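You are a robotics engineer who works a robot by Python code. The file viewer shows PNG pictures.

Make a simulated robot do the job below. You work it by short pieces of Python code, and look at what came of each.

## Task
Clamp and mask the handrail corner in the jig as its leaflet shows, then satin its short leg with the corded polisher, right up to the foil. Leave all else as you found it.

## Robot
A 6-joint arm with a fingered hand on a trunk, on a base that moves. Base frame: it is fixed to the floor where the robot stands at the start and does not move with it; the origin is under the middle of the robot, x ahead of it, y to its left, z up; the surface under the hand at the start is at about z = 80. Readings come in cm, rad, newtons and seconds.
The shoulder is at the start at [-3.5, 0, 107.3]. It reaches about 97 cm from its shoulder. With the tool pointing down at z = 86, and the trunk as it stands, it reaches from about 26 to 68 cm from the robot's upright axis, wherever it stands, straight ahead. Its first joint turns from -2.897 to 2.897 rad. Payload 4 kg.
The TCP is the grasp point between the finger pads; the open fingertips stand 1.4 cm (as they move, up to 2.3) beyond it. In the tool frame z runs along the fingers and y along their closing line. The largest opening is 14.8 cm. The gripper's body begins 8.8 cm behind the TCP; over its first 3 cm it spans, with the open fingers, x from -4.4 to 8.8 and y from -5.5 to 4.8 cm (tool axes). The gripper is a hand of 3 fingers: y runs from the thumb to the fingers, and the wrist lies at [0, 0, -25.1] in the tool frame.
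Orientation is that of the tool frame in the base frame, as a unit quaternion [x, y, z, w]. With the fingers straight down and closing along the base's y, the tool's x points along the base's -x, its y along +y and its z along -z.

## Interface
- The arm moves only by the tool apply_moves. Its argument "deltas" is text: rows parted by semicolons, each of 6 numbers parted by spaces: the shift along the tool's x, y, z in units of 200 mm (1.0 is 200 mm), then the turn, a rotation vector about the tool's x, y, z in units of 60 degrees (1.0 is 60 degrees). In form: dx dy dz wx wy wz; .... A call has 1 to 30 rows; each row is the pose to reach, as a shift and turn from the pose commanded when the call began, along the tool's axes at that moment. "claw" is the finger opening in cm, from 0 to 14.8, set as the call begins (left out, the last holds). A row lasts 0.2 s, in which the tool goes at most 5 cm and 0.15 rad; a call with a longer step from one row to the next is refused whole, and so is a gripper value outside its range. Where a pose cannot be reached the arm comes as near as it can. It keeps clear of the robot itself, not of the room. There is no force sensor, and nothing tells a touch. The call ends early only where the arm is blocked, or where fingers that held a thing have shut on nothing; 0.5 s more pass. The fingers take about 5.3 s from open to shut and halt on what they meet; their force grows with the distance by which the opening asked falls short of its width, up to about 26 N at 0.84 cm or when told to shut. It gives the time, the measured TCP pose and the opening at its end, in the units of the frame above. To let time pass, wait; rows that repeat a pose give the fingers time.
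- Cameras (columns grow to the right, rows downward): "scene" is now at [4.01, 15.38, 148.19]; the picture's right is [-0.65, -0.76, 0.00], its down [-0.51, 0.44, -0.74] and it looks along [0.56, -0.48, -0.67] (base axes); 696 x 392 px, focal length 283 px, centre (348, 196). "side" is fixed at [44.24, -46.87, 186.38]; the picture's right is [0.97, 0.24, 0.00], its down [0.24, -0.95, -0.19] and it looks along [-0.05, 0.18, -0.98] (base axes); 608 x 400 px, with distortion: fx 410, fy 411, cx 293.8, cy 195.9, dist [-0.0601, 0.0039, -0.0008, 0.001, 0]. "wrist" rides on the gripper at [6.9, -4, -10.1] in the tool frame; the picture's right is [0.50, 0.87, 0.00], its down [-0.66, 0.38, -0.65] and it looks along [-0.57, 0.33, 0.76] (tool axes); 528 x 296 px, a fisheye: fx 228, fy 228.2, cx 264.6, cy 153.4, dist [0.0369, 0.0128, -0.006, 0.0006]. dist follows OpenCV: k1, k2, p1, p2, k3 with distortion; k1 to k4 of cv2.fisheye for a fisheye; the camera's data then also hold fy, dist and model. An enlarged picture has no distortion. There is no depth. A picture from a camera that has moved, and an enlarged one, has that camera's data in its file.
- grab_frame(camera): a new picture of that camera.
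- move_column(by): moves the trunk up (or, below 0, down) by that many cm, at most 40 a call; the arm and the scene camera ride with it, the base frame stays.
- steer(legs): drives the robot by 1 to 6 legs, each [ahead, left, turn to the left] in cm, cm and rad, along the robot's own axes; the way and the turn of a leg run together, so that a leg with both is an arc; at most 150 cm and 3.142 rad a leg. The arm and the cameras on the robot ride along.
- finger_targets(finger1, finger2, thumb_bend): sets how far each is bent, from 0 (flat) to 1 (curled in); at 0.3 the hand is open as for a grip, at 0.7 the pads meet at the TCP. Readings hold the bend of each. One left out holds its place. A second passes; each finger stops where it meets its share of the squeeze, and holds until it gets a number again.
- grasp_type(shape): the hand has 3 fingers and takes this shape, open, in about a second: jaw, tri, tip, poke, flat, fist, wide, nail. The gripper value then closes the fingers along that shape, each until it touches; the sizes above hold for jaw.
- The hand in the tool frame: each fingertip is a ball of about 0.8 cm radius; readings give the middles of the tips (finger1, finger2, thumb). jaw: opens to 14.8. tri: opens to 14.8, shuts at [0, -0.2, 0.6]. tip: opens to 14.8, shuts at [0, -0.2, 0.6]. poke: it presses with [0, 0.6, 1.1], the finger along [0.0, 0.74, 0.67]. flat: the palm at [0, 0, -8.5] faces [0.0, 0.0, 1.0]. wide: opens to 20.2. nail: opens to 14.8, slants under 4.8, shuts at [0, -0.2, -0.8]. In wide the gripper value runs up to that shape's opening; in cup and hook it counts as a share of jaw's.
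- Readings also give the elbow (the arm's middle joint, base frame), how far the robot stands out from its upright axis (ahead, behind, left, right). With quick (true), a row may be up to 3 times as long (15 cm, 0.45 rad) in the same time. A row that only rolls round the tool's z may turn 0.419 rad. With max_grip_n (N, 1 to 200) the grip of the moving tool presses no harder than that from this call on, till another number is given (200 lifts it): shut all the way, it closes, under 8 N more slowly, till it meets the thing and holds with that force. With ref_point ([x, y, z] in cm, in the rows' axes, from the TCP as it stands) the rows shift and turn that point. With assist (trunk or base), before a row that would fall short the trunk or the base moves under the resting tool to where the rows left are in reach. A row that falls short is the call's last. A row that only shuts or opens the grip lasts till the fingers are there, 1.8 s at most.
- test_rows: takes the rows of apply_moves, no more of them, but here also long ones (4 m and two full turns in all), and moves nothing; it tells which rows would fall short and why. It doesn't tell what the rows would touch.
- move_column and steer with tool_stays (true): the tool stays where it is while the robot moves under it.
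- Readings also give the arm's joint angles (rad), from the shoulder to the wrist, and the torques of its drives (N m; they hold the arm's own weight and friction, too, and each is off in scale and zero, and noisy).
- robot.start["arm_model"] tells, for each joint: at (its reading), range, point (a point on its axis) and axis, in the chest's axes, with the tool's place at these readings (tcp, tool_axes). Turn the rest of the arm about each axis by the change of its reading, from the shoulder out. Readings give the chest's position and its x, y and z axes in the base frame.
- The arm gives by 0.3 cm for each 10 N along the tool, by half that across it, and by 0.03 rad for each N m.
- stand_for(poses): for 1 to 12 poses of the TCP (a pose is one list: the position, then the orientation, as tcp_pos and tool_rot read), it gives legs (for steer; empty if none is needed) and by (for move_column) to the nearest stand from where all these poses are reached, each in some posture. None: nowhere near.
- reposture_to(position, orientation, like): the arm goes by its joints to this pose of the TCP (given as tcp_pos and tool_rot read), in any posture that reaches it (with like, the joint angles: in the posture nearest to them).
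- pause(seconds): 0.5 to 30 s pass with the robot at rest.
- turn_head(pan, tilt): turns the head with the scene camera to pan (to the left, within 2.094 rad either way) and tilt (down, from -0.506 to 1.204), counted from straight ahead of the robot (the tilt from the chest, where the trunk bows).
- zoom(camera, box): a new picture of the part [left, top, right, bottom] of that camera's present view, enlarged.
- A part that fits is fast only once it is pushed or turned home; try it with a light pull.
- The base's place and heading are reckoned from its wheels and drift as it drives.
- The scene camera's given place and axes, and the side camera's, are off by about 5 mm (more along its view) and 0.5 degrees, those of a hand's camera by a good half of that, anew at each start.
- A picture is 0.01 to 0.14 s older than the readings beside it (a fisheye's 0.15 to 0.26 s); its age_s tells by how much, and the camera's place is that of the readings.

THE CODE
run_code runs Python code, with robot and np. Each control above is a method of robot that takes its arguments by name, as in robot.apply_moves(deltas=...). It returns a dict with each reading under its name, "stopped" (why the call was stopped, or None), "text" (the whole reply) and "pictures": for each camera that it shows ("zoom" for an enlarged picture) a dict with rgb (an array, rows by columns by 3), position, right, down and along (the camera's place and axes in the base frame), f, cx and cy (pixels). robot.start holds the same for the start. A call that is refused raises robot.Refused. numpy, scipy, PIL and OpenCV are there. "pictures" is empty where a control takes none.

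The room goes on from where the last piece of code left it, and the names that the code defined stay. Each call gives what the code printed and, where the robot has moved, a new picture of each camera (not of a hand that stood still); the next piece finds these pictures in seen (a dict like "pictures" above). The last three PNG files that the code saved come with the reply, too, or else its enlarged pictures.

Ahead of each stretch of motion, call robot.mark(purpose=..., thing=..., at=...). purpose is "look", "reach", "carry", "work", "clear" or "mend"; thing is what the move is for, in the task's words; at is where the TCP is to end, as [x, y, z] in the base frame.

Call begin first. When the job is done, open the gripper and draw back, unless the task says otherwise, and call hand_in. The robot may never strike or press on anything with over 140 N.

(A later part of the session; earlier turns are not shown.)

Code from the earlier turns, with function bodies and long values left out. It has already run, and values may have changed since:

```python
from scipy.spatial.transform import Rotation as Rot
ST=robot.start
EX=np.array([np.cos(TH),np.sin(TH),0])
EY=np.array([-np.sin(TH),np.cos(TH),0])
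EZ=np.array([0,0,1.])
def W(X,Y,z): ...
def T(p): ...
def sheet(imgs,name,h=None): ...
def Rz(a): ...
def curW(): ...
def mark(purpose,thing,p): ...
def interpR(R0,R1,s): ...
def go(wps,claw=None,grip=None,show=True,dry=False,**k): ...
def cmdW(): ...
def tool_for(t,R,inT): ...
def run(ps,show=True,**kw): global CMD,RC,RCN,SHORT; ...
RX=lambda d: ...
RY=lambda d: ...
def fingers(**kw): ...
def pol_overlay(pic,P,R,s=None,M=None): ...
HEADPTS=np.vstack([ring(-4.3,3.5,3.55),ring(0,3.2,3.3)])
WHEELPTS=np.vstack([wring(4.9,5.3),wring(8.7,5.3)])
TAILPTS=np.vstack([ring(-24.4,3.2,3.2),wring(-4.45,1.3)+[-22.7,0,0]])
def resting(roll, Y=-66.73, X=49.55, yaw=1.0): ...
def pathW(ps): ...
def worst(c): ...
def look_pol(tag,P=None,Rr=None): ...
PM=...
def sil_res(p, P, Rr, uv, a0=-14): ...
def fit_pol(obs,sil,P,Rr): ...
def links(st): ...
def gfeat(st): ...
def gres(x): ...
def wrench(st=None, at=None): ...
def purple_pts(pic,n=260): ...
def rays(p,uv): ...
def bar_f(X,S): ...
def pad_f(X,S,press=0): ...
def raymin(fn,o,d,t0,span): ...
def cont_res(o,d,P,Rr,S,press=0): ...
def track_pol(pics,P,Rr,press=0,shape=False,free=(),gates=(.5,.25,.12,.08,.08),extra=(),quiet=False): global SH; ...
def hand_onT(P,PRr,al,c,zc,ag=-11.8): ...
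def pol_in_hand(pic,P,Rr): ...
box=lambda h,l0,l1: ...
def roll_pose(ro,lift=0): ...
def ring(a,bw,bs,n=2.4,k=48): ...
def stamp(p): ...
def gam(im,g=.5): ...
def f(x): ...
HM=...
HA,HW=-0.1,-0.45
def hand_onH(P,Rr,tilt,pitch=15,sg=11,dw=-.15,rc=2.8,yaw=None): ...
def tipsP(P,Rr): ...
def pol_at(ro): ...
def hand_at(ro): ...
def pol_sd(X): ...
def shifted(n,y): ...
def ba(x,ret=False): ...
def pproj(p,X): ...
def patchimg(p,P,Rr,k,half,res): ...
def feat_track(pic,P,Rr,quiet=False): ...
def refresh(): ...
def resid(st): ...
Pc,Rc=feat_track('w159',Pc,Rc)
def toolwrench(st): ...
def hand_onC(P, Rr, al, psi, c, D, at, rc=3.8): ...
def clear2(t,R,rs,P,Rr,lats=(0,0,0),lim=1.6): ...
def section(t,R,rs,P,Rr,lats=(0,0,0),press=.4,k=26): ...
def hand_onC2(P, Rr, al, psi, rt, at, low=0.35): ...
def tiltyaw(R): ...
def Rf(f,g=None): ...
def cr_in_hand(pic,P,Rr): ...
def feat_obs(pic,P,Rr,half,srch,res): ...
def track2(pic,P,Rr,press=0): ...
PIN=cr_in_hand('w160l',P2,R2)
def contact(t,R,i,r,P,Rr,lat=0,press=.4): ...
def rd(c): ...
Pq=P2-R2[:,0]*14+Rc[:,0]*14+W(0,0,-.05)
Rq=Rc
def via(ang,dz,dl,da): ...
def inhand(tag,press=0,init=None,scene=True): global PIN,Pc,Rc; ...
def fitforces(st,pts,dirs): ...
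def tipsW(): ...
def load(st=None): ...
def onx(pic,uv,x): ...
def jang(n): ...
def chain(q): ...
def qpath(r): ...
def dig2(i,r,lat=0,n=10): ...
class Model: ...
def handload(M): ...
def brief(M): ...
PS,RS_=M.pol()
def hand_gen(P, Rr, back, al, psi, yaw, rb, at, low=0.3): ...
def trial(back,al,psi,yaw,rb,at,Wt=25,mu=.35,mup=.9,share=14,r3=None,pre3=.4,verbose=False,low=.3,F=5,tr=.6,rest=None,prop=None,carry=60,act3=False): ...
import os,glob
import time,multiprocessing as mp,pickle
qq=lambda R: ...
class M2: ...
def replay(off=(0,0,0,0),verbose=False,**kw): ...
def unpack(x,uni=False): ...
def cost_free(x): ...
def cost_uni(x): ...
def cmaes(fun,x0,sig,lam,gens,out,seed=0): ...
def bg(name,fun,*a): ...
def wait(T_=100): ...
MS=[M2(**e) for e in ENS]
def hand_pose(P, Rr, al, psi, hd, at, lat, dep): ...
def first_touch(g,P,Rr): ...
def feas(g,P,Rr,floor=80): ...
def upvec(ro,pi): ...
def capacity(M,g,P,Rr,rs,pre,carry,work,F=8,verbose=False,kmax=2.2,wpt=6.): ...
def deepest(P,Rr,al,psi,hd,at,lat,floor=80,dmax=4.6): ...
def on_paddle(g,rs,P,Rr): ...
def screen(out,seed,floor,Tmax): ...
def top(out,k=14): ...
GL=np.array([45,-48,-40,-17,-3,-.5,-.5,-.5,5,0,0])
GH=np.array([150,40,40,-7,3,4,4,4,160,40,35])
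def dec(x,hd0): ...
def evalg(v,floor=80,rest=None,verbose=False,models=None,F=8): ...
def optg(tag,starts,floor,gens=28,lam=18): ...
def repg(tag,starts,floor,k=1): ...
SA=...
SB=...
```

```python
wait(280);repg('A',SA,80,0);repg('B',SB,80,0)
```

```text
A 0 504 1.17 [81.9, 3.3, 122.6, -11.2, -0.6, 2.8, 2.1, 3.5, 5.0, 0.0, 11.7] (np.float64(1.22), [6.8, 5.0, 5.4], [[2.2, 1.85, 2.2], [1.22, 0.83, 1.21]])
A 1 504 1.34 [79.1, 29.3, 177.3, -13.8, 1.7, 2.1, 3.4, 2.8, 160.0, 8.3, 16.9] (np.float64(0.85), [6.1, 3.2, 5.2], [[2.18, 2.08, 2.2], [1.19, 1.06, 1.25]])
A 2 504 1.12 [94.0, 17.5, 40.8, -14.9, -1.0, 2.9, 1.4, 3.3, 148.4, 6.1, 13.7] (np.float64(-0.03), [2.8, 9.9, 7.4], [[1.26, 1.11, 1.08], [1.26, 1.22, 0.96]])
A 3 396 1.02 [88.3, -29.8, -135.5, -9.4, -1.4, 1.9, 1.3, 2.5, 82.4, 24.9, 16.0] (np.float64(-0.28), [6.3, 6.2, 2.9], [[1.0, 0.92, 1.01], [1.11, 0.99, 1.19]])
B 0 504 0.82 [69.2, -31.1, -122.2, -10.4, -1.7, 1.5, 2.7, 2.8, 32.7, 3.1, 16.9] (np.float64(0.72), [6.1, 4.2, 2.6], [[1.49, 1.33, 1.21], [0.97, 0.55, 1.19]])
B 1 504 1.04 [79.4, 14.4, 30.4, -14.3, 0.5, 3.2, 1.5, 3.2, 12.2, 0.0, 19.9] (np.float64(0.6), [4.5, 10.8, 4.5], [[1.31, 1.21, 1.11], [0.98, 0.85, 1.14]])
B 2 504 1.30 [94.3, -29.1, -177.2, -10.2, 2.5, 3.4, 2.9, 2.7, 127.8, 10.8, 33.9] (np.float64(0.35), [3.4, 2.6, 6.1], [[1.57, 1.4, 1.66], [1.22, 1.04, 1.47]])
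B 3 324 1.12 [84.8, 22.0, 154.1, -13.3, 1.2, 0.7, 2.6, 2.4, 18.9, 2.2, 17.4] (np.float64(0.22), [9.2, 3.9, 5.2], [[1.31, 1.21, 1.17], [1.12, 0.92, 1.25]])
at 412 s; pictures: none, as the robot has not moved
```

```python
wait(100)
def rest_at(roll,pitch,zgrip):
    Q=RY(pitch)@RX(-roll)@np.c_[EX,EZ,-EY];return W(49,-66,zgrip)+Q[:,0]*12,Q
S0=(PS,RS_);S1=rest_at(73,2.7,84.22);S4=rest_at(180,-15.7,86.55)
for S in (S0,S1,S4): print(T(S[0]),T(S[1][:,0]),(S[0]+WHEELPTS@S[1].T)[:,2].min(),(S[0]+TAILPTS@S[1].T)[:,2].min(),(S[0]+HEADPTS@S[1].T)[:,2].min(),(S[0]-S[1][:,0]*12)[2])
print(T(Pq),T(Rq[:,0]),(Pq+TAILPTS@Rq.T)[:,2].min())
def screen2(out,seed,rest,alr,carry,Tmax):
    rng=np.random.default_rng(seed);H=[];t0=time.time();n=0
    while time.time()-t0<Tmax:
        x=[rng.uniform(*alr),rng.uniform(-45,40),rng.uniform(-180,180),rng.uniform(-15,-7),rng.uniform(-2.5,2.5)];n+=1
        pen,dep,g,rs=deepest(*rest,*x,dmax=5.1)
        if pen>0 or not on_paddle(g,rs,*rest): continue
        pre=np.where(rs>7,1.,3.)
        c=capacity(MS[0],g,*rest,rs,pre,carry,(90,10));H.append((x+[dep],rs,c))
        if len(H)%20==0: pickle.dump((H,n),open(out+'.tmp','wb'));os.replace(out+'.tmp',out)
bg('a',screen2,'sc_c.pk',1,S4,(105,200),[(180,-15),(135,0),(90,10)],170);bg('b',screen2,'sc_d.pk',2,S4,(105,165),[(180,-15),(135,0),(90,10)],170)
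wait(175)
def top2(outs,k=14):
    H=sum([pickle.load(open(o,'rb'))[0] for o in outs],[]);print(len(H));H.sort(key=lambda h:-min(h[2]))
    for h in H[:k]: print(np.round(h[0],1).tolist(),h[1].round(1),np.round(h[2],2))
    return H
Hc=top2(['sc_c.pk','sc_d.pk'],20)
```

```text
[ 60.956 -62.285  83.717] [0.999 0.001 0.036] 80.06091163735411 79.56113693215448 79.92981818250145 83.28696777455554
[ 60.987 -66.     83.655] [ 0.999  0.    -0.047] 80.02296492381146 81.52278341924598 80.22360584339407 84.22
[ 60.552 -66.     89.797] [0.963 0.    0.271] 79.98760479412792 80.11394088133456 85.26420232152147 86.55
[ 60.86  -59.764  83.938] [0.977 0.213 0.027] 80.0053242996875
1000
[158.5, -24.3, -11.4, -12.2, -1.5, 4.0] [7.7 0.3 4.3] [1.71 1.72 1.83 2.2 ]
[105.9, -8.8, -124.4, -10.4, -1.5, 5.1] [4.9 3.5 1.4] [1.61 1.93 2.2  2.2 ]
[148.7, -16.0, -127.1, -11.7, -1.1, 3.7] [4.3 7.4 1.7] [1.61 1.64 1.68 2.2 ]
[161.2, -22.4, -10.7, -11.7, -1.8, 4.2] [ 5.5 -0.1  4.4] [1.71 1.58 1.73 2.2 ]
[112.0, -5.1, 128.6, -12.3, -1.2, 4.1] [9.2 4.9 1.9] [1.65 1.31 2.01 1.31]
[109.9, 0.0, 118.0, -11.3, -1.4, 5.1] [1.7 4.5 2.8] [1.6  1.3  2.15 2.  ]
[142.4, -21.1, -118.5, -12.2, -1.3, 3.7] [4.8 3.7 3.6] [1.52 1.29 1.32 2.2 ]
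[115.7, -18.9, 116.3, -11.3, -1.1, 4.2] [2.9 4.6 5.5] [1.28 1.41 2.2  2.04]
[113.3, -23.8, -117.2, -11.9, -1.3, 3.5] [5.3 3.7 4.3] [1.24 1.41 1.43 1.98]
[146.5, -18.0, -128.2, -13.4, -0.5, 3.6] [3.7 9.4 3.2] [1.23 1.22 1.27 2.2 ]
[106.0, -8.2, -121.4, -12.1, -0.9, 5.0] [3.8 4.5 5. ] [1.5  1.16 1.73 1.99]
[113.8, -34.7, -2.2, -12.9, -1.8, 2.7] [4.  1.1 6. ] [1.15 1.17 1.2  1.94]
[106.8, -15.1, 113.4, -13.0, -1.8, 4.6] [0.  5.6 3.3] [1.13 1.15 2.2  1.64]
[159.9, -32.3, -59.5, -11.8, 1.7, 3.0] [3.9 4.5 2.2] [1.5  1.22 1.12 1.41]
[121.5, -32.1, -20.9, -11.0, 0.2, 2.8] [10.8  3.1  3.6] [1.11 1.33 1.09 1.96]
[120.4, 25.6, 159.9, -13.1, 0.6, 3.2] [10.8  3.6  2.9] [1.16 1.08 1.45 1.39]
[148.9, -32.3, -12.4, -14.9, -2.2, 3.2] [4.6 0.1 5.7] [1.06 1.12 1.09 1.93]
[138.4, 32.3, 160.9, -12.4, -0.3, 2.5] [9.8 4.7 2.3] [2.03 1.06 1.44 1.37]
[116.8, -30.3, -2.4, -11.5, -0.9, 3.1] [6.3 4.7 4.9] [1.14 1.05 1.27 1.2 ]
[196.4, -31.2, -13.7, -12.1, -1.2, 3.2] [9.2 2.  3.6] [1.3  1.71 1.58 1.05]
at 412 s; pictures: none, as the robot has not moved
```

```python
HL=np.array([100,-42,-25,-15,-3,1,1,1,0]);HH=np.array([185,30,25,-8,3,5,5,5,1.5])
def dech(x,hd0):
    v=HL+(HH-HL)*x;v[2]+=hd0;return v
CAR=[(180,-15),(90,5)]
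def perturb(P,Rr,rng,k=1):
    Q=Rot.from_rotvec(Rr@np.radians([3,1.5,1.5]*rng.standard_normal(3))*k).as_matrix();c=P-Rr[:,0]*12;return c+Q@(P-c)+rng.standard_normal(3)*.15*k,Q@Rr
def evalh(v,rng=None,verbose=False,car=None,kmax=2.3,F=10):
    P,Rr=S4;pen,dep,g,rs=deepest(P,Rr,*v[:5],floor=80.25,dmax=5.1)
    if pen>0: return -pen,None
    dep-=v[8]+.15;g=hand_pose(P,Rr,*v[:5],dep);pen,rs=feas(g,P,Rr,80.2)
    if pen>0: return -pen,None
    dp=min(contact(*g,i,rs[i],P,Rr,press=0)['dp'] for i in range(3))
    if dp>.15: return -dp*.2,None
    C=[]
    for M in MS:
        Pp,Rp=perturb(P,Rr,rng) if rng else (P,Rr);r2=feas(g,Pp,Rp)[1]
        C.append(capacity(M,g,Pp,Rp,r2,r2-rs+v[5:8],car or CAR,(90,5),verbose=verbose,F=F,kmax=kmax))
        if min(C[0])<.9 and not verbose: return min(C[0])*.8,(dep,rs,np.array(C))
    C=np.array(C);return float(np.mean(np.maximum(C,.05)**-4.)**-.25),(dep,rs,C)
def opth(tag,starts,gens=20,lam=16):
    rng=np.random.default_rng(5)
    for j,v0 in enumerate(starts):
        v0=np.array(v0,float);hd0=v0[2];v0[2]=0
        cmaes(lambda x:-evalh(dech(x,hd0),rng)[0],(v0-HL)/(HH-HL),.09,lam,gens,'oh_%s%d.pk'%(tag,j),j)
def reph(tag,starts):
    for j,v0 in enumerate(starts):
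        fn='oh_%s%d.pk'%(tag,j)
        if not os.path.exists(fn): continue
        H,m_,sg_=pickle.load(open(fn,'rb'));v=dech(np.clip(m_,0,1),v0[2]);s,o=evalh(v);print(tag,j,len(H),'%.2f med %.2f'%(s,-np.median([h[0] for h in H[-32:]])),v.round(1).tolist(),o and (round(float(o[0]),2),o[1].round(1).tolist(),o[2].T.round(2).tolist()))
HA_=[[135,-18,-5,-11.7,-1.5,3.5,3.5,3.5,.1],[125,-12,-124,-11,-1.3,3.5,3.5,3.5,.1]];HB_=[[120,-8,118,-11.3,-1.4,3.5,3.5,3.5,.1],[125,10,172,-12.5,1.2,2,3.5,3.5,.1]]
bg('a',opth,'A',HA_);bg('b',opth,'B',HB_)
wait(290);reph('A',HA_);reph('B',HB_)
```

```text
A 0 320 1.50 med 1.41 [114.2, -26.1, -12.0, -10.4, -1.4, 3.1, 3.8, 3.5, 0.1] (3.62, [9.4, 0.6, 5.4], [[1.36, 1.12, 1.27], [1.8, 1.77, 1.62], [2.3, 2.3, 2.3]])
A 1 112 1.66 med 1.38 [113.0, -12.4, -121.2, -11.0, -1.2, 4.0, 3.2, 3.6, 0.0] (4.57, [4.4, 3.9, 3.3], [[1.51, 1.2, 1.41], [2.3, 2.3, 2.14], [2.3, 1.98, 2.3]])
B 0 320 1.81 med 1.65 [113.3, -1.7, 122.7, -11.2, -1.0, 4.2, 3.4, 3.7, 0.1] (4.83, [8.3, 3.9, 2.8], [[1.82, 1.52, 1.71], [2.3, 2.3, 2.3], [1.84, 2.3, 1.47]])
B 1 112 1.49 med 0.45 [126.7, 30.0, 166.2, -12.5, 1.3, 1.9, 3.8, 3.6, 0.0] (3.03, [8.3, 2.8, 4.0], [[1.73, 1.51, 2.0], [1.27, 1.34, 1.18], [1.54, 2.3, 2.3]])
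at 412 s; pictures: none, as the robot has not moved
```

```python
wait(290);reph('A',HA_);reph('B',HB_)
```

```text
A 0 320 1.50 med 1.41 [114.2, -26.1, -12.0, -10.4, -1.4, 3.1, 3.8, 3.5, 0.1] (3.62, [9.4, 0.6, 5.4], [[1.36, 1.12, 1.27], [1.8, 1.77, 1.62], [2.3, 2.3, 2.3]])
A 1 320 1.81 med 1.59 [114.9, -9.5, -125.2, -10.5, -1.4, 3.9, 3.5, 3.8, 0.0] (4.82, [4.8, 4.7, 1.3], [[1.68, 1.34, 1.56], [2.3, 2.3, 2.12], [2.3, 2.3, 2.09]])
B 0 320 1.81 med 1.65 [113.3, -1.7, 122.7, -11.2, -1.0, 4.2, 3.4, 3.7, 0.1] (4.83, [8.3, 3.9, 2.8], [[1.82, 1.52, 1.71], [2.3, 2.3, 2.3], [1.84, 2.3, 1.47]])
B 1 320 1.66 med 1.52 [122.8, 30.0, 168.3, -12.1, 1.5, 1.2, 3.6, 3.5, 0.0] (3.07, [7.0, 2.5, 4.2], [[2.15, 2.02, 2.19], [1.31, 1.51, 1.31], [1.85, 2.3, 2.3]])
at 412 s; pictures: none, as the robot has not moved
```

```python
S0=rest_at(73,-.6,83.58);S1=rest_at(73,2.9,84.3)
def evalk(v,rest,rng=None,verbose=False,car=[(60,5),(90,10)],kmax=2.0,F=9):
    P,Rr=rest;pen,dep,g,rs=deepest(P,Rr,*v[:5],floor=80.0,dmax=3.6)
    if pen>0: return -pen,None
    dp=min(contact(*g,i,rs[i],P,Rr,press=0)['dp'] for i in range(3))
    if dp>.15: return -dp*.2,None
    C=[]
    for M in MS:
        Pp,Rp=perturb(P,Rr,rng,.6) if rng else (P,Rr);r2=feas(g,Pp,Rp)[1]
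        C.append(capacity(M,g,Pp,Rp,r2,r2-rs+v[5:8],car,(90,v[8]),verbose=verbose,F=F,kmax=kmax))
        if min(C[0])<.6 and not verbose: return min(C[0])*.8,(dep,rs,np.array(C))
    C=np.array(C);return float(np.mean(np.maximum(C,.05)**-4.)**-.25),(dep,rs,C)
KL=np.array([55,-42,-25,-15,-3,1,1,1,0]);KH=np.array([120,35,25,-8,3,5,5,5,30])
def deck(x,hd0):
    v=KL+(KH-KL)*x;v[2]+=hd0;return v
def optk(tag,starts,rest,gens=20,lam=16):
    rng=np.random.default_rng(5)
    for j,v0 in enumerate(starts):
        v0=np.array(v0,float);hd0=v0[2];v0[2]=0
        cmaes(lambda x:-evalk(deck(x,hd0),rest,rng)[0],(v0-KL)/(KH-KL),.09,lam,gens,'ok_%s%d.pk'%(tag,j),j)
def repk(tag,starts,rest):
    for j,v0 in enumerate(starts):
        fn='ok_%s%d.pk'%(tag,j)
        if not os.path.exists(fn): continue
        H,m_,sg_=pickle.load(open(fn,'rb'));v=deck(np.clip(m_,0,1),v0[2]);s,o=evalk(v,rest);print(tag,j,len(H),'%.2f med %.2f'%(s,-np.median([h[0] for h in H[-32:]])),v.round(1).tolist(),o and (round(float(o[0]),2),o[1].round(1).tolist(),o[2].T.round(2).tolist()))
KA=[[82,25,168,-13,1.5,1.5,3.5,3.5,15],[80,-5,122,-11,-1.1,3.5,3.5,3.5,10]];KB=[[80,-22,-122,-10.5,-1.5,3,3,3.5,15],[88,-27,-175,-10.3,2.2,3.4,3,3,20]]
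bg('a',optk,'A',KA,S1);bg('b',optk,'B',KB,S1)
wait(295);repk('A',KA,S1);repk('B',KB,S1)
```

```text
A 0 320 1.02 med 0.96 [71.8, 19.7, 172.4, -14.2, 1.2, 2.4, 3.9, 3.9, 17.5] (1.85, [7.4, 3.3, 4.4], [[0.93, 1.1, 1.14], [1.03, 1.04, 1.33], [0.78, 1.1, 1.46]])
A 1 320 1.05 med 0.82 [98.4, -3.3, 121.8, -11.1, 0.1, 3.4, 2.6, 3.3, 5.1] (1.1, [8.4, 4.4, 7.6], [[1.71, 1.06, 1.47], [1.0, 0.8, 0.96], [1.25, 1.11, 1.24]])
B 0 320 1.34 med 1.24 [68.6, -26.2, -119.1, -11.0, -1.6, 2.3, 3.2, 3.8, 19.2] (2.23, [5.6, 3.9, 2.3], [[1.77, 1.67, 1.42], [1.4, 1.24, 1.38], [1.06, 1.26, 1.63]])
B 1 224 1.12 med 0.99 [99.0, -26.6, -179.0, -10.8, 2.6, 2.8, 2.7, 3.2, 13.4] (1.35, [2.9, 2.0, 6.0], [[1.28, 1.11, 1.04], [1.09, 1.01, 0.98], [1.29, 1.24, 1.45]])
at 412 s; pictures: none, as the robot has not moved
```

```python
wait(295);repk('A',KA,S1);repk('B',KB,S1)
```

```text
A 0 320 1.02 med 0.96 [71.8, 19.7, 172.4, -14.2, 1.2, 2.4, 3.9, 3.9, 17.5] (1.85, [7.4, 3.3, 4.4], [[0.93, 1.1, 1.14], [1.03, 1.04, 1.33], [0.78, 1.1, 1.46]])
A 1 320 1.05 med 0.82 [98.4, -3.3, 121.8, -11.1, 0.1, 3.4, 2.6, 3.3, 5.1] (1.1, [8.4, 4.4, 7.6], [[1.71, 1.06, 1.47], [1.0, 0.8, 0.96], [1.25, 1.11, 1.24]])
B 0 320 1.34 med 1.24 [68.6, -26.2, -119.1, -11.0, -1.6, 2.3, 3.2, 3.8, 19.2] (2.23, [5.6, 3.9, 2.3], [[1.77, 1.67, 1.42], [1.4, 1.24, 1.38], [1.06, 1.26, 1.63]])
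B 1 320 1.15 med 1.06 [101.0, -27.1, -178.9, -10.7, 2.5, 2.5, 2.5, 3.0, 15.5] (1.23, [3.1, 2.3, 5.9], [[1.24, 1.11, 1.08], [1.17, 1.01, 1.01], [1.34, 1.25, 1.59]])
at 412 s; pictures: none, as the robot has not moved
```

```python
th_=np.linspace(0,2*np.pi,720,endpoint=False)
WP=np.vstack([np.c_[5.3*np.cos(th_),np.full(720,w_),5.3*np.sin(th_)] for w_ in (4.7,8.7)]);TPp=np.c_[np.full(720,-24.),3.25*np.cos(th_),3.25*np.sin(th_)]
def rollof(Rr): return np.degrees(np.arctan2(Rr[2,2],Rr[2,1]))%360
def settle(P,Rr):
    for _ in range(4):
        A=P+WP@Rr.T;B=P+TPp@Rr.T;a=A[A[:,2].argmin()];b=B[B[:,2].argmin()];P=P+EZ*(80-a[2]);e=b[2]-a[2];a=a+EZ*(80-a[2]);h=(a-b)*[1,1,0];L_=np.linalg.norm(h)
        Q=Rot.from_rotvec(np.cross(h/L_,EZ)*e/L_).as_matrix();P=a+Q@(P-a);Rr=Q@Rr
    return P,Rr,a,b
def rollpath(P,Rr,to=180,step=.5):
    out=[]
    while True:
        P,Rr,a,b=settle(P,Rr);out.append((rollof(Rr),P,Rr))
        if out[-1][0]>=to: return out
        Q=Rot.from_rotvec(-(a-b)/np.linalg.norm(a-b)*np.radians(step)).as_matrix();P=a+Q@(P-a);Rr=Q@Rr
def side_pose(yaw,head=None,tail=None,roll=73):
    Q=Rz(np.radians(yaw))@RY(-1)@RX(-roll)@np.c_[EX,EZ,-EY];P=W(*head,83.7) if head else W(*tail,83.3)+Q[:,0]*24
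    return settle(P,Q)[:2]
def desc(P,Rr): return 'head %s grip %s tail %s yaw %.1f roll %.1f'%(T(P).round(1),T(P-Rr[:,0]*11.5).round(1),T(P-Rr[:,0]*24).round(1),np.degrees(np.arctan2(*T(Rr[:,0])[[1,0]])),rollof(Rr))
print(desc(Pc,Rc))
Pa,Ra=side_pose(25,head=(60.4,-59.3));print(desc(Pa,Ra))
tl=T(Pa-Ra[:,0]*24)
Pb_,Rb_=side_pose(-10,tail=(tl[0],tl[1]+1.3),roll=96);RP=rollpath(Pb_,Rb_)
for ro,P,Rr in RP[::20]+RP[-1:]: print(desc(P,Rr),'handle',T(P+Rr@[HA,HW,11]).round(1))
def onhandle(P,Rr,al,psi,hd,sg=10.5):
    R=hand_pose(P,Rr,al,psi,hd,0,0,0)[1];return P+Rr@np.array([HA,HW,sg])-R[:,2]*.6,R
for al,psi in [(100,0),(100,-10),(105,-15)]:
    wp=[onhandle(Pa,Ra,al,psi,150)]+[onhandle(P,Rr,al,psi,150) for _,P,Rr in RP[::20]+RP[-1:]]
    ps=go(wp,dry=True)
```

```text
head [ 60.6 -60.3  83.9] grip [ 49.3 -62.3  84.7] tail [ 37.  -64.3  85.6] yaw 9.6 roll 54.6
head [ 60.4 -59.3  83.7] grip [ 50.  -64.2  83.5] tail [ 38.6 -69.4  83.2] yaw 25.0 roll 73.0
head [ 61.7 -72.4  85.9] grip [ 50.4 -70.4  84.6] tail [ 38.2 -68.2  83.2] yaw -10.1 roll 94.2 handle [ 60.4 -71.8  96.8]
head [ 61.5 -71.3  87.2] grip [ 50.3 -69.5  85.3] tail [ 38.1 -67.7  83.2] yaw -8.8 roll 103.7 handle [ 60.  -68.8  97.8]
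head [ 61.3 -69.9  88.3] grip [ 50.2 -68.6  85.8] tail [ 38.  -67.1  83.2] yaw -6.9 roll 113.6 handle [ 59.5 -65.7  98.3]
head [ 61.1 -68.4  89.1] grip [ 50.  -67.5  86.3] tail [ 38.  -66.6  83.1] yaw -4.6 roll 123.6 handle [ 59.2 -62.5  98.2]
head [ 61.  -66.8  89.7] grip [ 49.9 -66.4  86.6] tail [ 37.9 -66.   83.1] yaw -1.9 roll 133.8 handle [ 58.8 -59.4  97.6]
head [ 60.8 -65.   90.1] grip [ 49.8 -65.2  86.7] tail [ 37.9 -65.5  83.1] yaw 1.1 roll 144.2 handle [ 58.6 -56.4  96.6]
head [ 60.7 -63.3  90.2] grip [ 49.8 -64.1  86.8] tail [ 37.8 -64.9  83.1] yaw 4.1 roll 154.7 handle [ 58.4 -53.7  95. ]
head [ 60.6 -61.5  90.1] grip [ 49.7 -62.9  86.7] tail [ 37.8 -64.4  83.1] yaw 7.2 roll 165.1 handle [ 58.2 -51.2  93.2]
head [ 60.4 -59.8  89.9] grip [ 49.6 -61.7  86.6] tail [ 37.8 -63.8  83.1] yaw 10.2 roll 175.5 handle [ 58.  -49.1  91.1]
head [ 60.3 -59.   89.8] grip [ 49.5 -61.2  86.6] tail [ 37.7 -63.6  83.1] yaw 11.5 roll 180.2 handle [ 57.9 -48.3  90.2]
rows 27 max err 5.72 qmin [-0.219  0.884  0.     0.035 -1.374  1.5   -2.626] qmax [ 0.543  1.554  0.     1.061  0.455  1.858 -1.534] qend [-0.219  1.553  0.     0.066 -1.374  1.84  -1.534]
rows 27 max err 0.00 qmin [-0.235  0.53   0.     0.643 -1.417  0.77  -2.714] qmax [ 0.555  1.194  0.     1.383  0.537  1.648 -1.05 ] qend [-0.235  1.194  0.     0.877 -1.417  1.648 -1.1  ]
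rows 28 max err 0.00 qmin [-0.237  0.471  0.     0.73  -1.449  0.592 -2.781] qmax [ 0.593  1.077  0.     1.511  0.668  1.518 -0.946] qend [-0.237  1.077  0.     1.099 -1.449  1.518 -0.977]
at 412 s; pictures: none, as the robot has not moved
```

```python
t,R=curW();p,Rcm=cmdW();sag=p-t;Rsag=Rcm@R.T
def polp(head,yaw,pitch,roll): return W(*head),Rz(np.radians(yaw))@RY(pitch)@RX(-roll)@np.c_[EX,EZ,-EY]
seq=[(polp((60.55,-59.9,83.95),19,3.2,62),1),(polp((60.45,-59.45,83.9),24.5,.2,70.5),1),(polp((60.4,-59.35,83.85),25,-1.3,72),0)]
wp=[]
for (P,Rr),k in seq:
    g=tool_for(P,Rr,PIN);wp.append((g[0]+sag*k,interpR(np.eye(3),Rsag,k)@g[1]));print(T(wp[-1][0]),(P+TAILPTS@Rr.T)[:,2].min().round(2),(P+WHEELPTS@Rr.T)[:,2].min().round(2),(g[0]+np.array(ST['fingertips'])@g[1].T)[:,2].round(2))
mark('mend','corded polisher',wp[-1][0])
go(wp,v=.8,w=.05,acc=.4,vend=.25,blend=[2,.4]);print(wrench())
inhand('167',press=.4);load();print(desc(Pc,Rc))
```

```text
[ 46.898 -64.624  86.043] 81.97 81.57 [88.41 84.15 82.9 ]
[ 47.237 -65.396  85.248] 80.68 80.54 [87.31 82.83 82.7 ]
[ 47.29  -65.485  84.112] 80.0 80.32 [86.68 82.33 82.41]
rows 12 max err 0.00 qmin [ 0.316  0.789  0.     1.084 -0.158  1.212 -2.575] qmax [ 0.413  0.877  0.     1.266  0.166  1.488 -2.515] qend [ 0.316  0.797  0.     1.266 -0.158  1.212 -2.515]
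t 414.7 stopped None | TCP(table) [ 47.509 -65.612  84.17 ] head 148.5 z-axis [-0.283 -0.21  -0.936] meas-cmd [ 0.22  -0.125  0.058] rot err [-0.002  0.007 -0.   ] w 9.13
  tips [[7.34, 4.25, 0.45], [-3.75, 3.07, 0.89], [-0.03, -3.43, 1.23]] bend [0.28, 0.48, 0.63]
  q [0.314, 0.808, 0.0, 1.244, -0.162, 1.229, -2.515] tq [2.11, -27.88, -1.53, -7.64, 0.14, 0.1, 0.05] chest [-33.08, -54.5, 107.74] base [-26.49, -54.9, -0.024]
(array([-1.2, -1.4, -6.6]), array([-18.,  47.,   2.]))
res 0.020 {'w167': [97, 0, 30]} axis@grip [ 49.21  -64.02   83.848] a [0.896 0.442 0.039] roll 68.5
features {'LrS': 0.3, 'LrB': 0.1, 'LfS': 0.3, 'LfB': 0.3, 'r1b': 0.8, 'r6b': 0.8, 'Lm': 0.2}
in hand: alpha 64.7 psi 22.3 yaw -4.0 tcp [-14.02  -0.34   0.77]
tips in polisher frame [[-22.01, 0.29, 3.57], [-13.09, 3.28, -2.43], [-12.68, -3.7, 0.27]] wheel low 81.17 tail low 80.05 tips z [86.88 82.74 82.72]
vertical load -6.6 N at a 0.0 y 0.6 chi 5.2
head [ 59.8 -58.8  84.3] grip [ 49.5 -63.9  83.9] tail [ 38.3 -69.4  83.4] yaw 26.3 roll 68.5
at 415 s; pictures: scene, wrist, side, a2.png, a1.png
```

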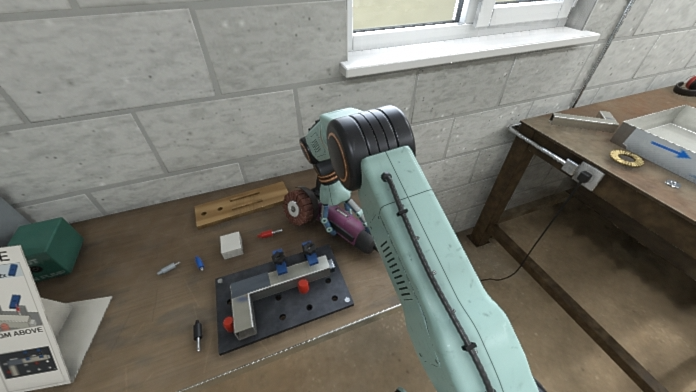

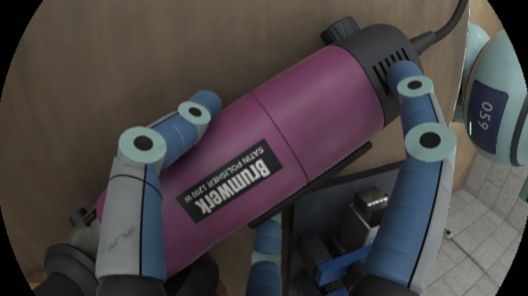

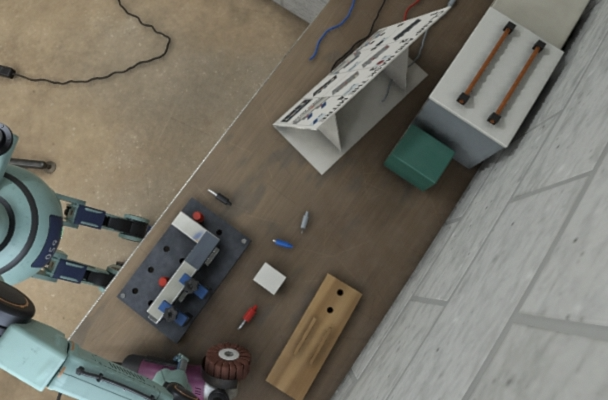

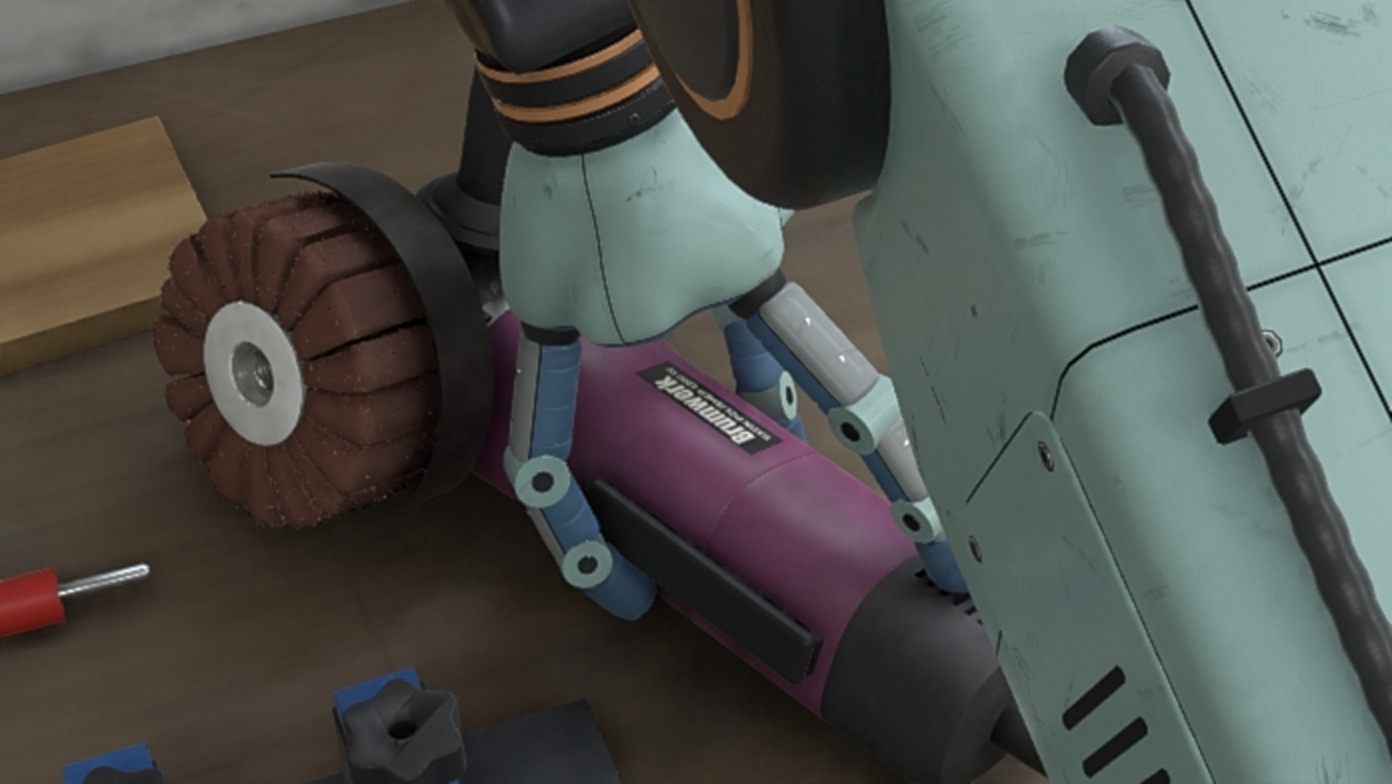

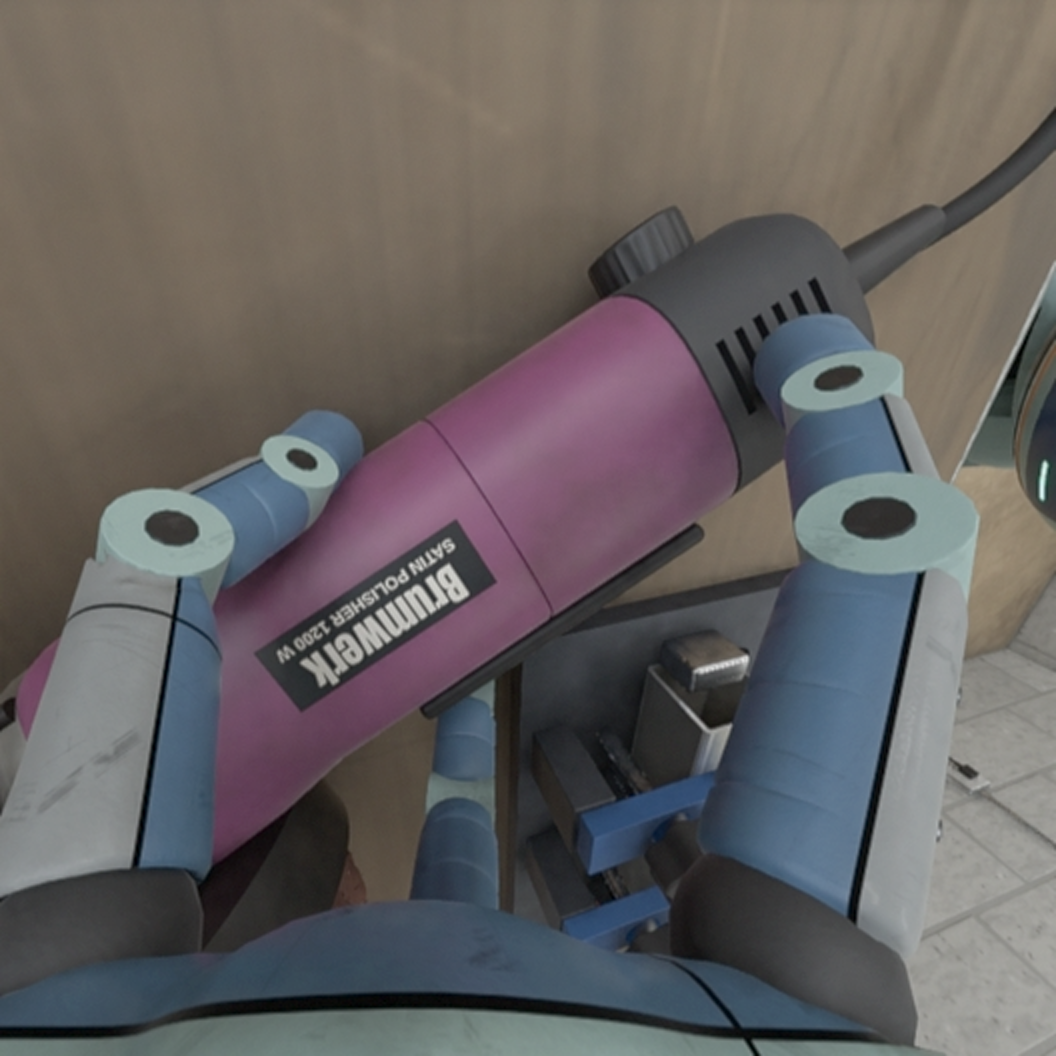

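```python
p,R=cmdW();a_=Rc[:,0];piv=Pc-a_*12.5-EZ*2.5
Q=Rot.from_rotvec(-a_*np.radians(6)).as_matrix()
go([(piv+Q@(p-piv)-EZ*.3,Q@R)],v=.6,w=.045,vend=.3)
fingers(finger2=.39,thumb_bend=.45);print(wrench())
inhand('168',press=0);print(desc(Pc,Rc))
```

```text
rows 3 max err 0.00 qmin [ 0.275  0.781  0.     1.269 -0.255  1.161 -2.493] qmax [ 0.308  0.797  0.     1.315 -0.176  1.205 -2.393] qend [ 0.275  0.781  0.     1.315 -0.255  1.161 -2.393]
t 415.9 stopped None | TCP(table) [ 47.331 -65.23   84.32 ] head 147.9 z-axis [-0.24  -0.286 -0.928] meas-cmd [ 0.175 -0.013  0.475] rot err [-0.006 -0.003 -0.   ] w 9.01
  tips [[7.32, 4.17, 0.36], [-3.65, 3.08, 0.91], [-0.05, -3.32, 1.25]] bend [0.28, 0.48, 0.64]
  q [0.276, 0.782, 0.0, 1.3, -0.248, 1.176, -2.4] tq [2.72, -21.69, -1.58, -4.78, -0.18, 0.3, -0.03] chest [-33.1, -54.49, 107.74] base [-26.49, -54.9, -0.024]
t 417.2 stopped None | TCP(table) [ 47.323 -65.265  83.8  ] head 147.9 z-axis [-0.243 -0.291 -0.925] meas-cmd [ 0.168 -0.048 -0.045] rot err [-0.006  0.003 -0.   ] w 11.78
  tips [[7.51, 4.32, 0.33], [-5.09, 3.8, 0.92], [0.04, -6.72, 0.83]] bend [0.26, 0.4, 0.35]
  q [0.274, 0.791, 0.0, 1.297, -0.255, 1.176, -2.393] tq [2.57, -21.62, -1.6, -4.41, 0.09, 0.28, 0.02] chest [-33.1, -54.48, 107.74] base [-26.49, -54.89, -0.024]
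(array([-0.2,  0. ,  2.7]), array([  4., -10.,   7.]))
res 0.020 {'w168': [129, 0, 32]} axis@grip [ 49.088 -63.584  83.835] a [0.903 0.428 0.042] roll 73.0
features {'LrS': 0.2, 'LrB': 0.2, 'LfS': 0.5, 'LfB': 0.5, 'r1b': 0.5, 'Lm': 0.2}
in hand: alpha 63.0 psi 22.6 yaw -4.8 tcp [-14.    -0.53   0.41]
tips in polisher frame [[-22.1, 0.13, 3.45], [-12.54, 4.12, -3.76], [-10.78, -6.46, 0.91]] wheel low 80.69 tail low 80.03 tips z [86.74 81.41 82.87]
head [ 59.7 -58.5  84.3] grip [ 49.4 -63.5  83.8] tail [ 38.1 -68.8  83.3] yaw 25.4 roll 73.0
at 417 s; pictures: scene, wrist, side, a2.png, a1.png
```

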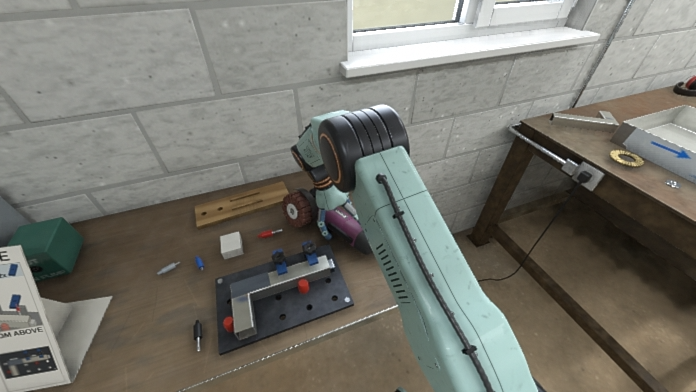

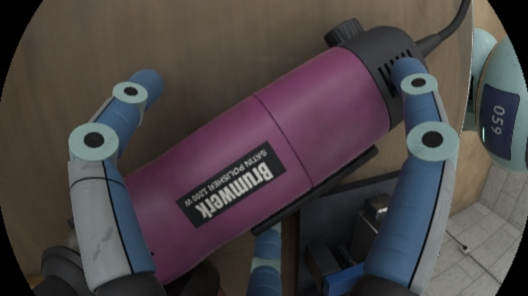

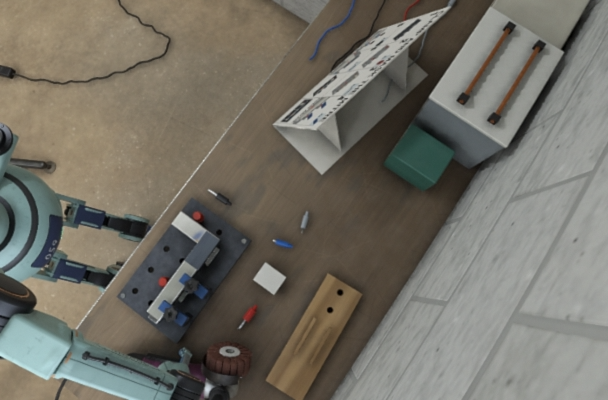

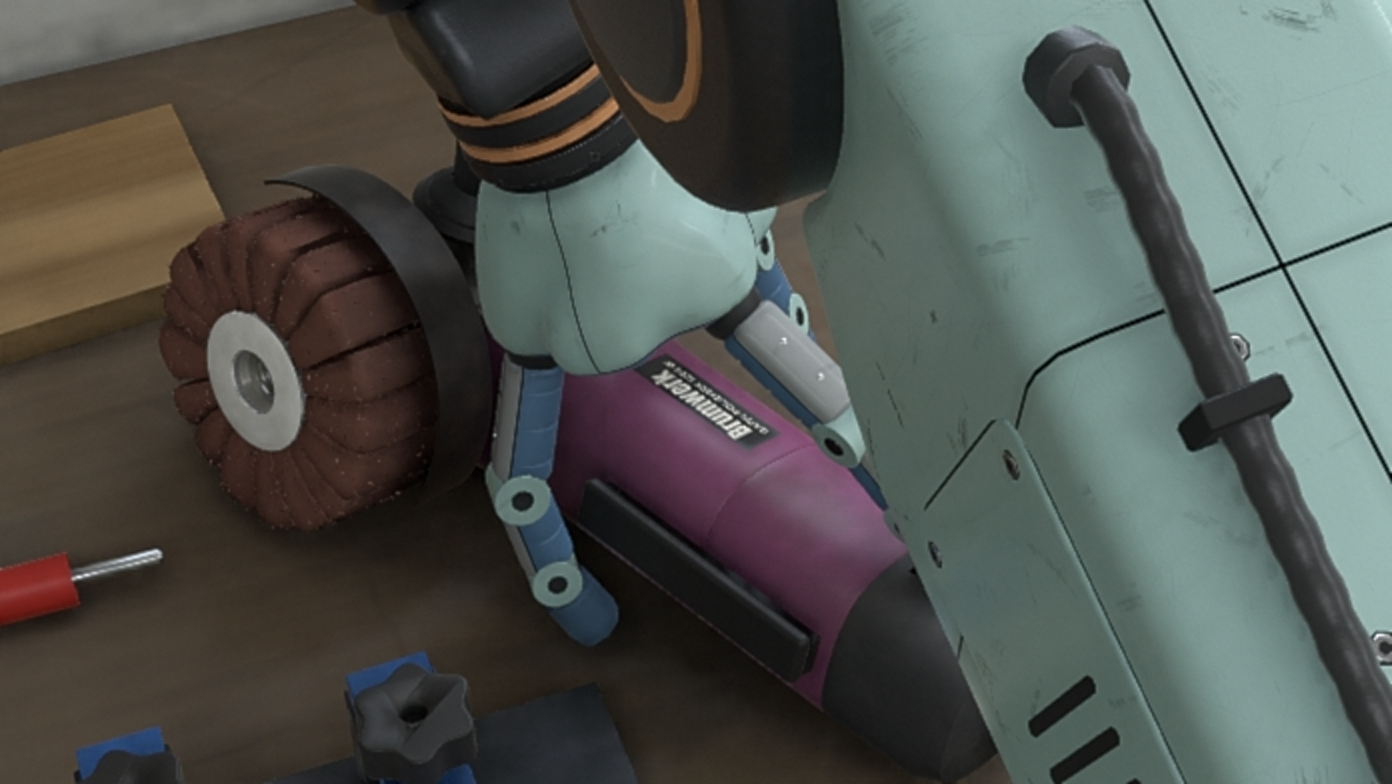

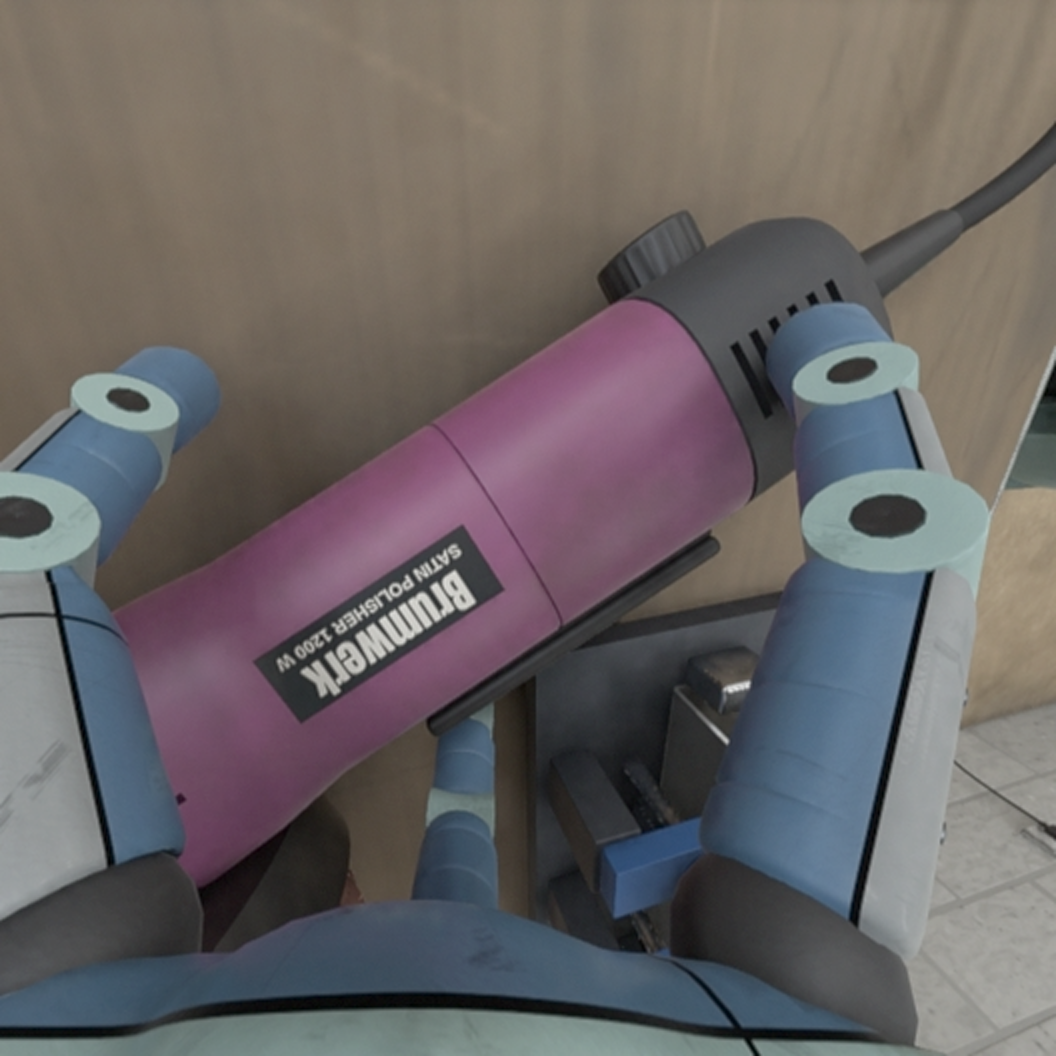

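```python
Pa,Ra=side_pose(25.3,head=(59.9,-58.6));print(desc(Pa,Ra))
gH=onhandle(Pa,Ra,100,-10,150,10.3);p,R=cmdW();a_=Ra[:,0];lw=np.cross(EZ,a_)
pre=(gH[0]-a_*2.0+EZ*.6,gH[1])
wp=[(p+lw*1.3+EZ*1.3+a_*.2,R),(p+lw*1.5+EZ*6.5+a_*.6,interpR(R,gH[1],.15)),(gH[0]-a_*8.5+EZ*.2+lw*1.2,interpR(R,gH[1],.7)),pre]
kw=dict(v=2.6,w=.12,blend=[1,3,3],vend=.6)
ps=go(wp,dry=True,**kw)
for i,(t,R_) in enumerate(pathW(ps)):
    k=max(0,i-2)*.3;rs=np.maximum(np.array([8.2,6.6,5.6])-k,4.6)
    print(i,T(t).round(1),clear2(t,R_,rs,Pa,Ra,lim=1.8))
```

```text
head [ 59.9 -58.6  83.7] grip [ 49.5 -63.5  83.5] tail [ 38.2 -68.9  83.2] yaw 25.3 roll 73.0
rows 12 max err 0.00 qmin [ 0.26   0.659  0.     0.719 -0.253  1.168 -2.816] qmax [ 0.547  0.949  0.     1.332  0.581  1.484 -2.385] qend [ 0.547  0.949  0.     0.719  0.581  1.484 -2.801]
0 [ 47.  -64.8  84.3] {'f1': {'barrel': -0.64}, 'f2': {'paddle': 1.1, 'table': 0.9}, 'th': {'barrel': 1.02}, 'body': {}, 'cam': {}}
1 [ 46.9 -64.2  85.1] {'f1': {'barrel': 0.09}, 'f2': {'paddle': 1.53, 'table': 1.75}, 'th': {'barrel': 0.37}, 'body': {}, 'cam': {}}
2 [ 46.9 -63.9  86.7] {'f1': {'barrel': 1.51}, 'f2': {'paddle': 1.64}, 'th': {'barrel': 0.6}, 'body': {}, 'cam': {}}
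3 [ 47.1 -63.7  88.9] {'f1': {}, 'f2': {}, 'th': {'barrel': 1.78}, 'body': {}, 'cam': {}}
4 [ 47.9 -63.8  90.7] {'f1': {}, 'f2': {}, 'th': {}, 'body': {}, 'cam': {}}
5 [ 49.3 -64.   91.7] {'f1': {}, 'f2': {}, 'th': {}, 'body': {}, 'cam': {}}
6 [ 50.8 -64.3  92.7] {'f1': {}, 'f2': {}, 'th': {}, 'body': {}, 'cam': {}}
7 [ 52.5 -64.4  93.5] {'f1': {}, 'f2': {}, 'th': {}, 'body': {}, 'cam': {}}
8 [ 54.6 -64.2  94.1] {'f1': {}, 'f2': {}, 'th': {}, 'body': {}, 'cam': {}}
9 [ 56.7 -63.7  94.3] {'f1': {}, 'f2': {}, 'th': {}, 'body': {}, 'cam': {}}
10 [ 58.3 -63.3  94.4] {'f1': {}, 'f2': {}, 'th': {'handle': 1.35}, 'body': {}, 'cam': {}}
11 [ 59.3 -63.   94.5] {'f1': {}, 'f2': {'handle': 1.63}, 'th': {'handle': 1.41}, 'body': {}, 'cam': {}}
at 417 s; pictures: none, as the robot has not moved
```

```python
wp[0]=(p+lw*1.0+EZ*1.3+a_*.2,R);wp[1]=(p+lw*1.2+EZ*6.5+a_*.6,interpR(R,gH[1],.15))
ps=go(wp,dry=True,**kw)
mark('reach','side handle of the corded polisher',gH[0])
run(ps[:3],False);run(ps[3:],claw=7.6,grip=200);print(wrench())
look_pol('169')
sheet([pol_overlay('w169',Pa,Ra,1056,HM+PM)],'a1');sheet([pol_overlay('c169',Pa,Ra,784,HM+PM)],'a2')
```

```text
rows 12 max err 0.00 qmin [ 0.263  0.661  0.     0.719 -0.253  1.169 -2.816] qmax [ 0.547  0.949  0.     1.327  0.581  1.484 -2.39 ] qend [ 0.547  0.949  0.     0.719  0.581  1.484 -2.801]
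t 420.5 stopped None | TCP(table) [ 59.364 -63.02   94.34 ] head 147.0 z-axis [-0.027  0.485 -0.874] meas-cmd [ 0.045 -0.038 -0.154] rot err [-0.005  0.005 -0.001] w 7.49
  tips [[3.99, 2.24, 0.58], [-4.01, 2.33, 0.6], [0.03, -4.56, 0.59]] bend [0.49, 0.5, 0.5]
  q [0.545, 0.962, 0.0, 0.7, 0.579, 1.494, -2.798] tq [3.67, -26.1, -1.5, -6.34, 0.71, 0.2, -0.08] chest [-33.09, -54.5, 107.74] base [-26.49, -54.89, -0.024]
(array([ 0.7,  0. , -0.8]), array([-2., 34.,  9.]))
at 421 s; pictures: scene, wrist, side, a1.png, a2.png
```

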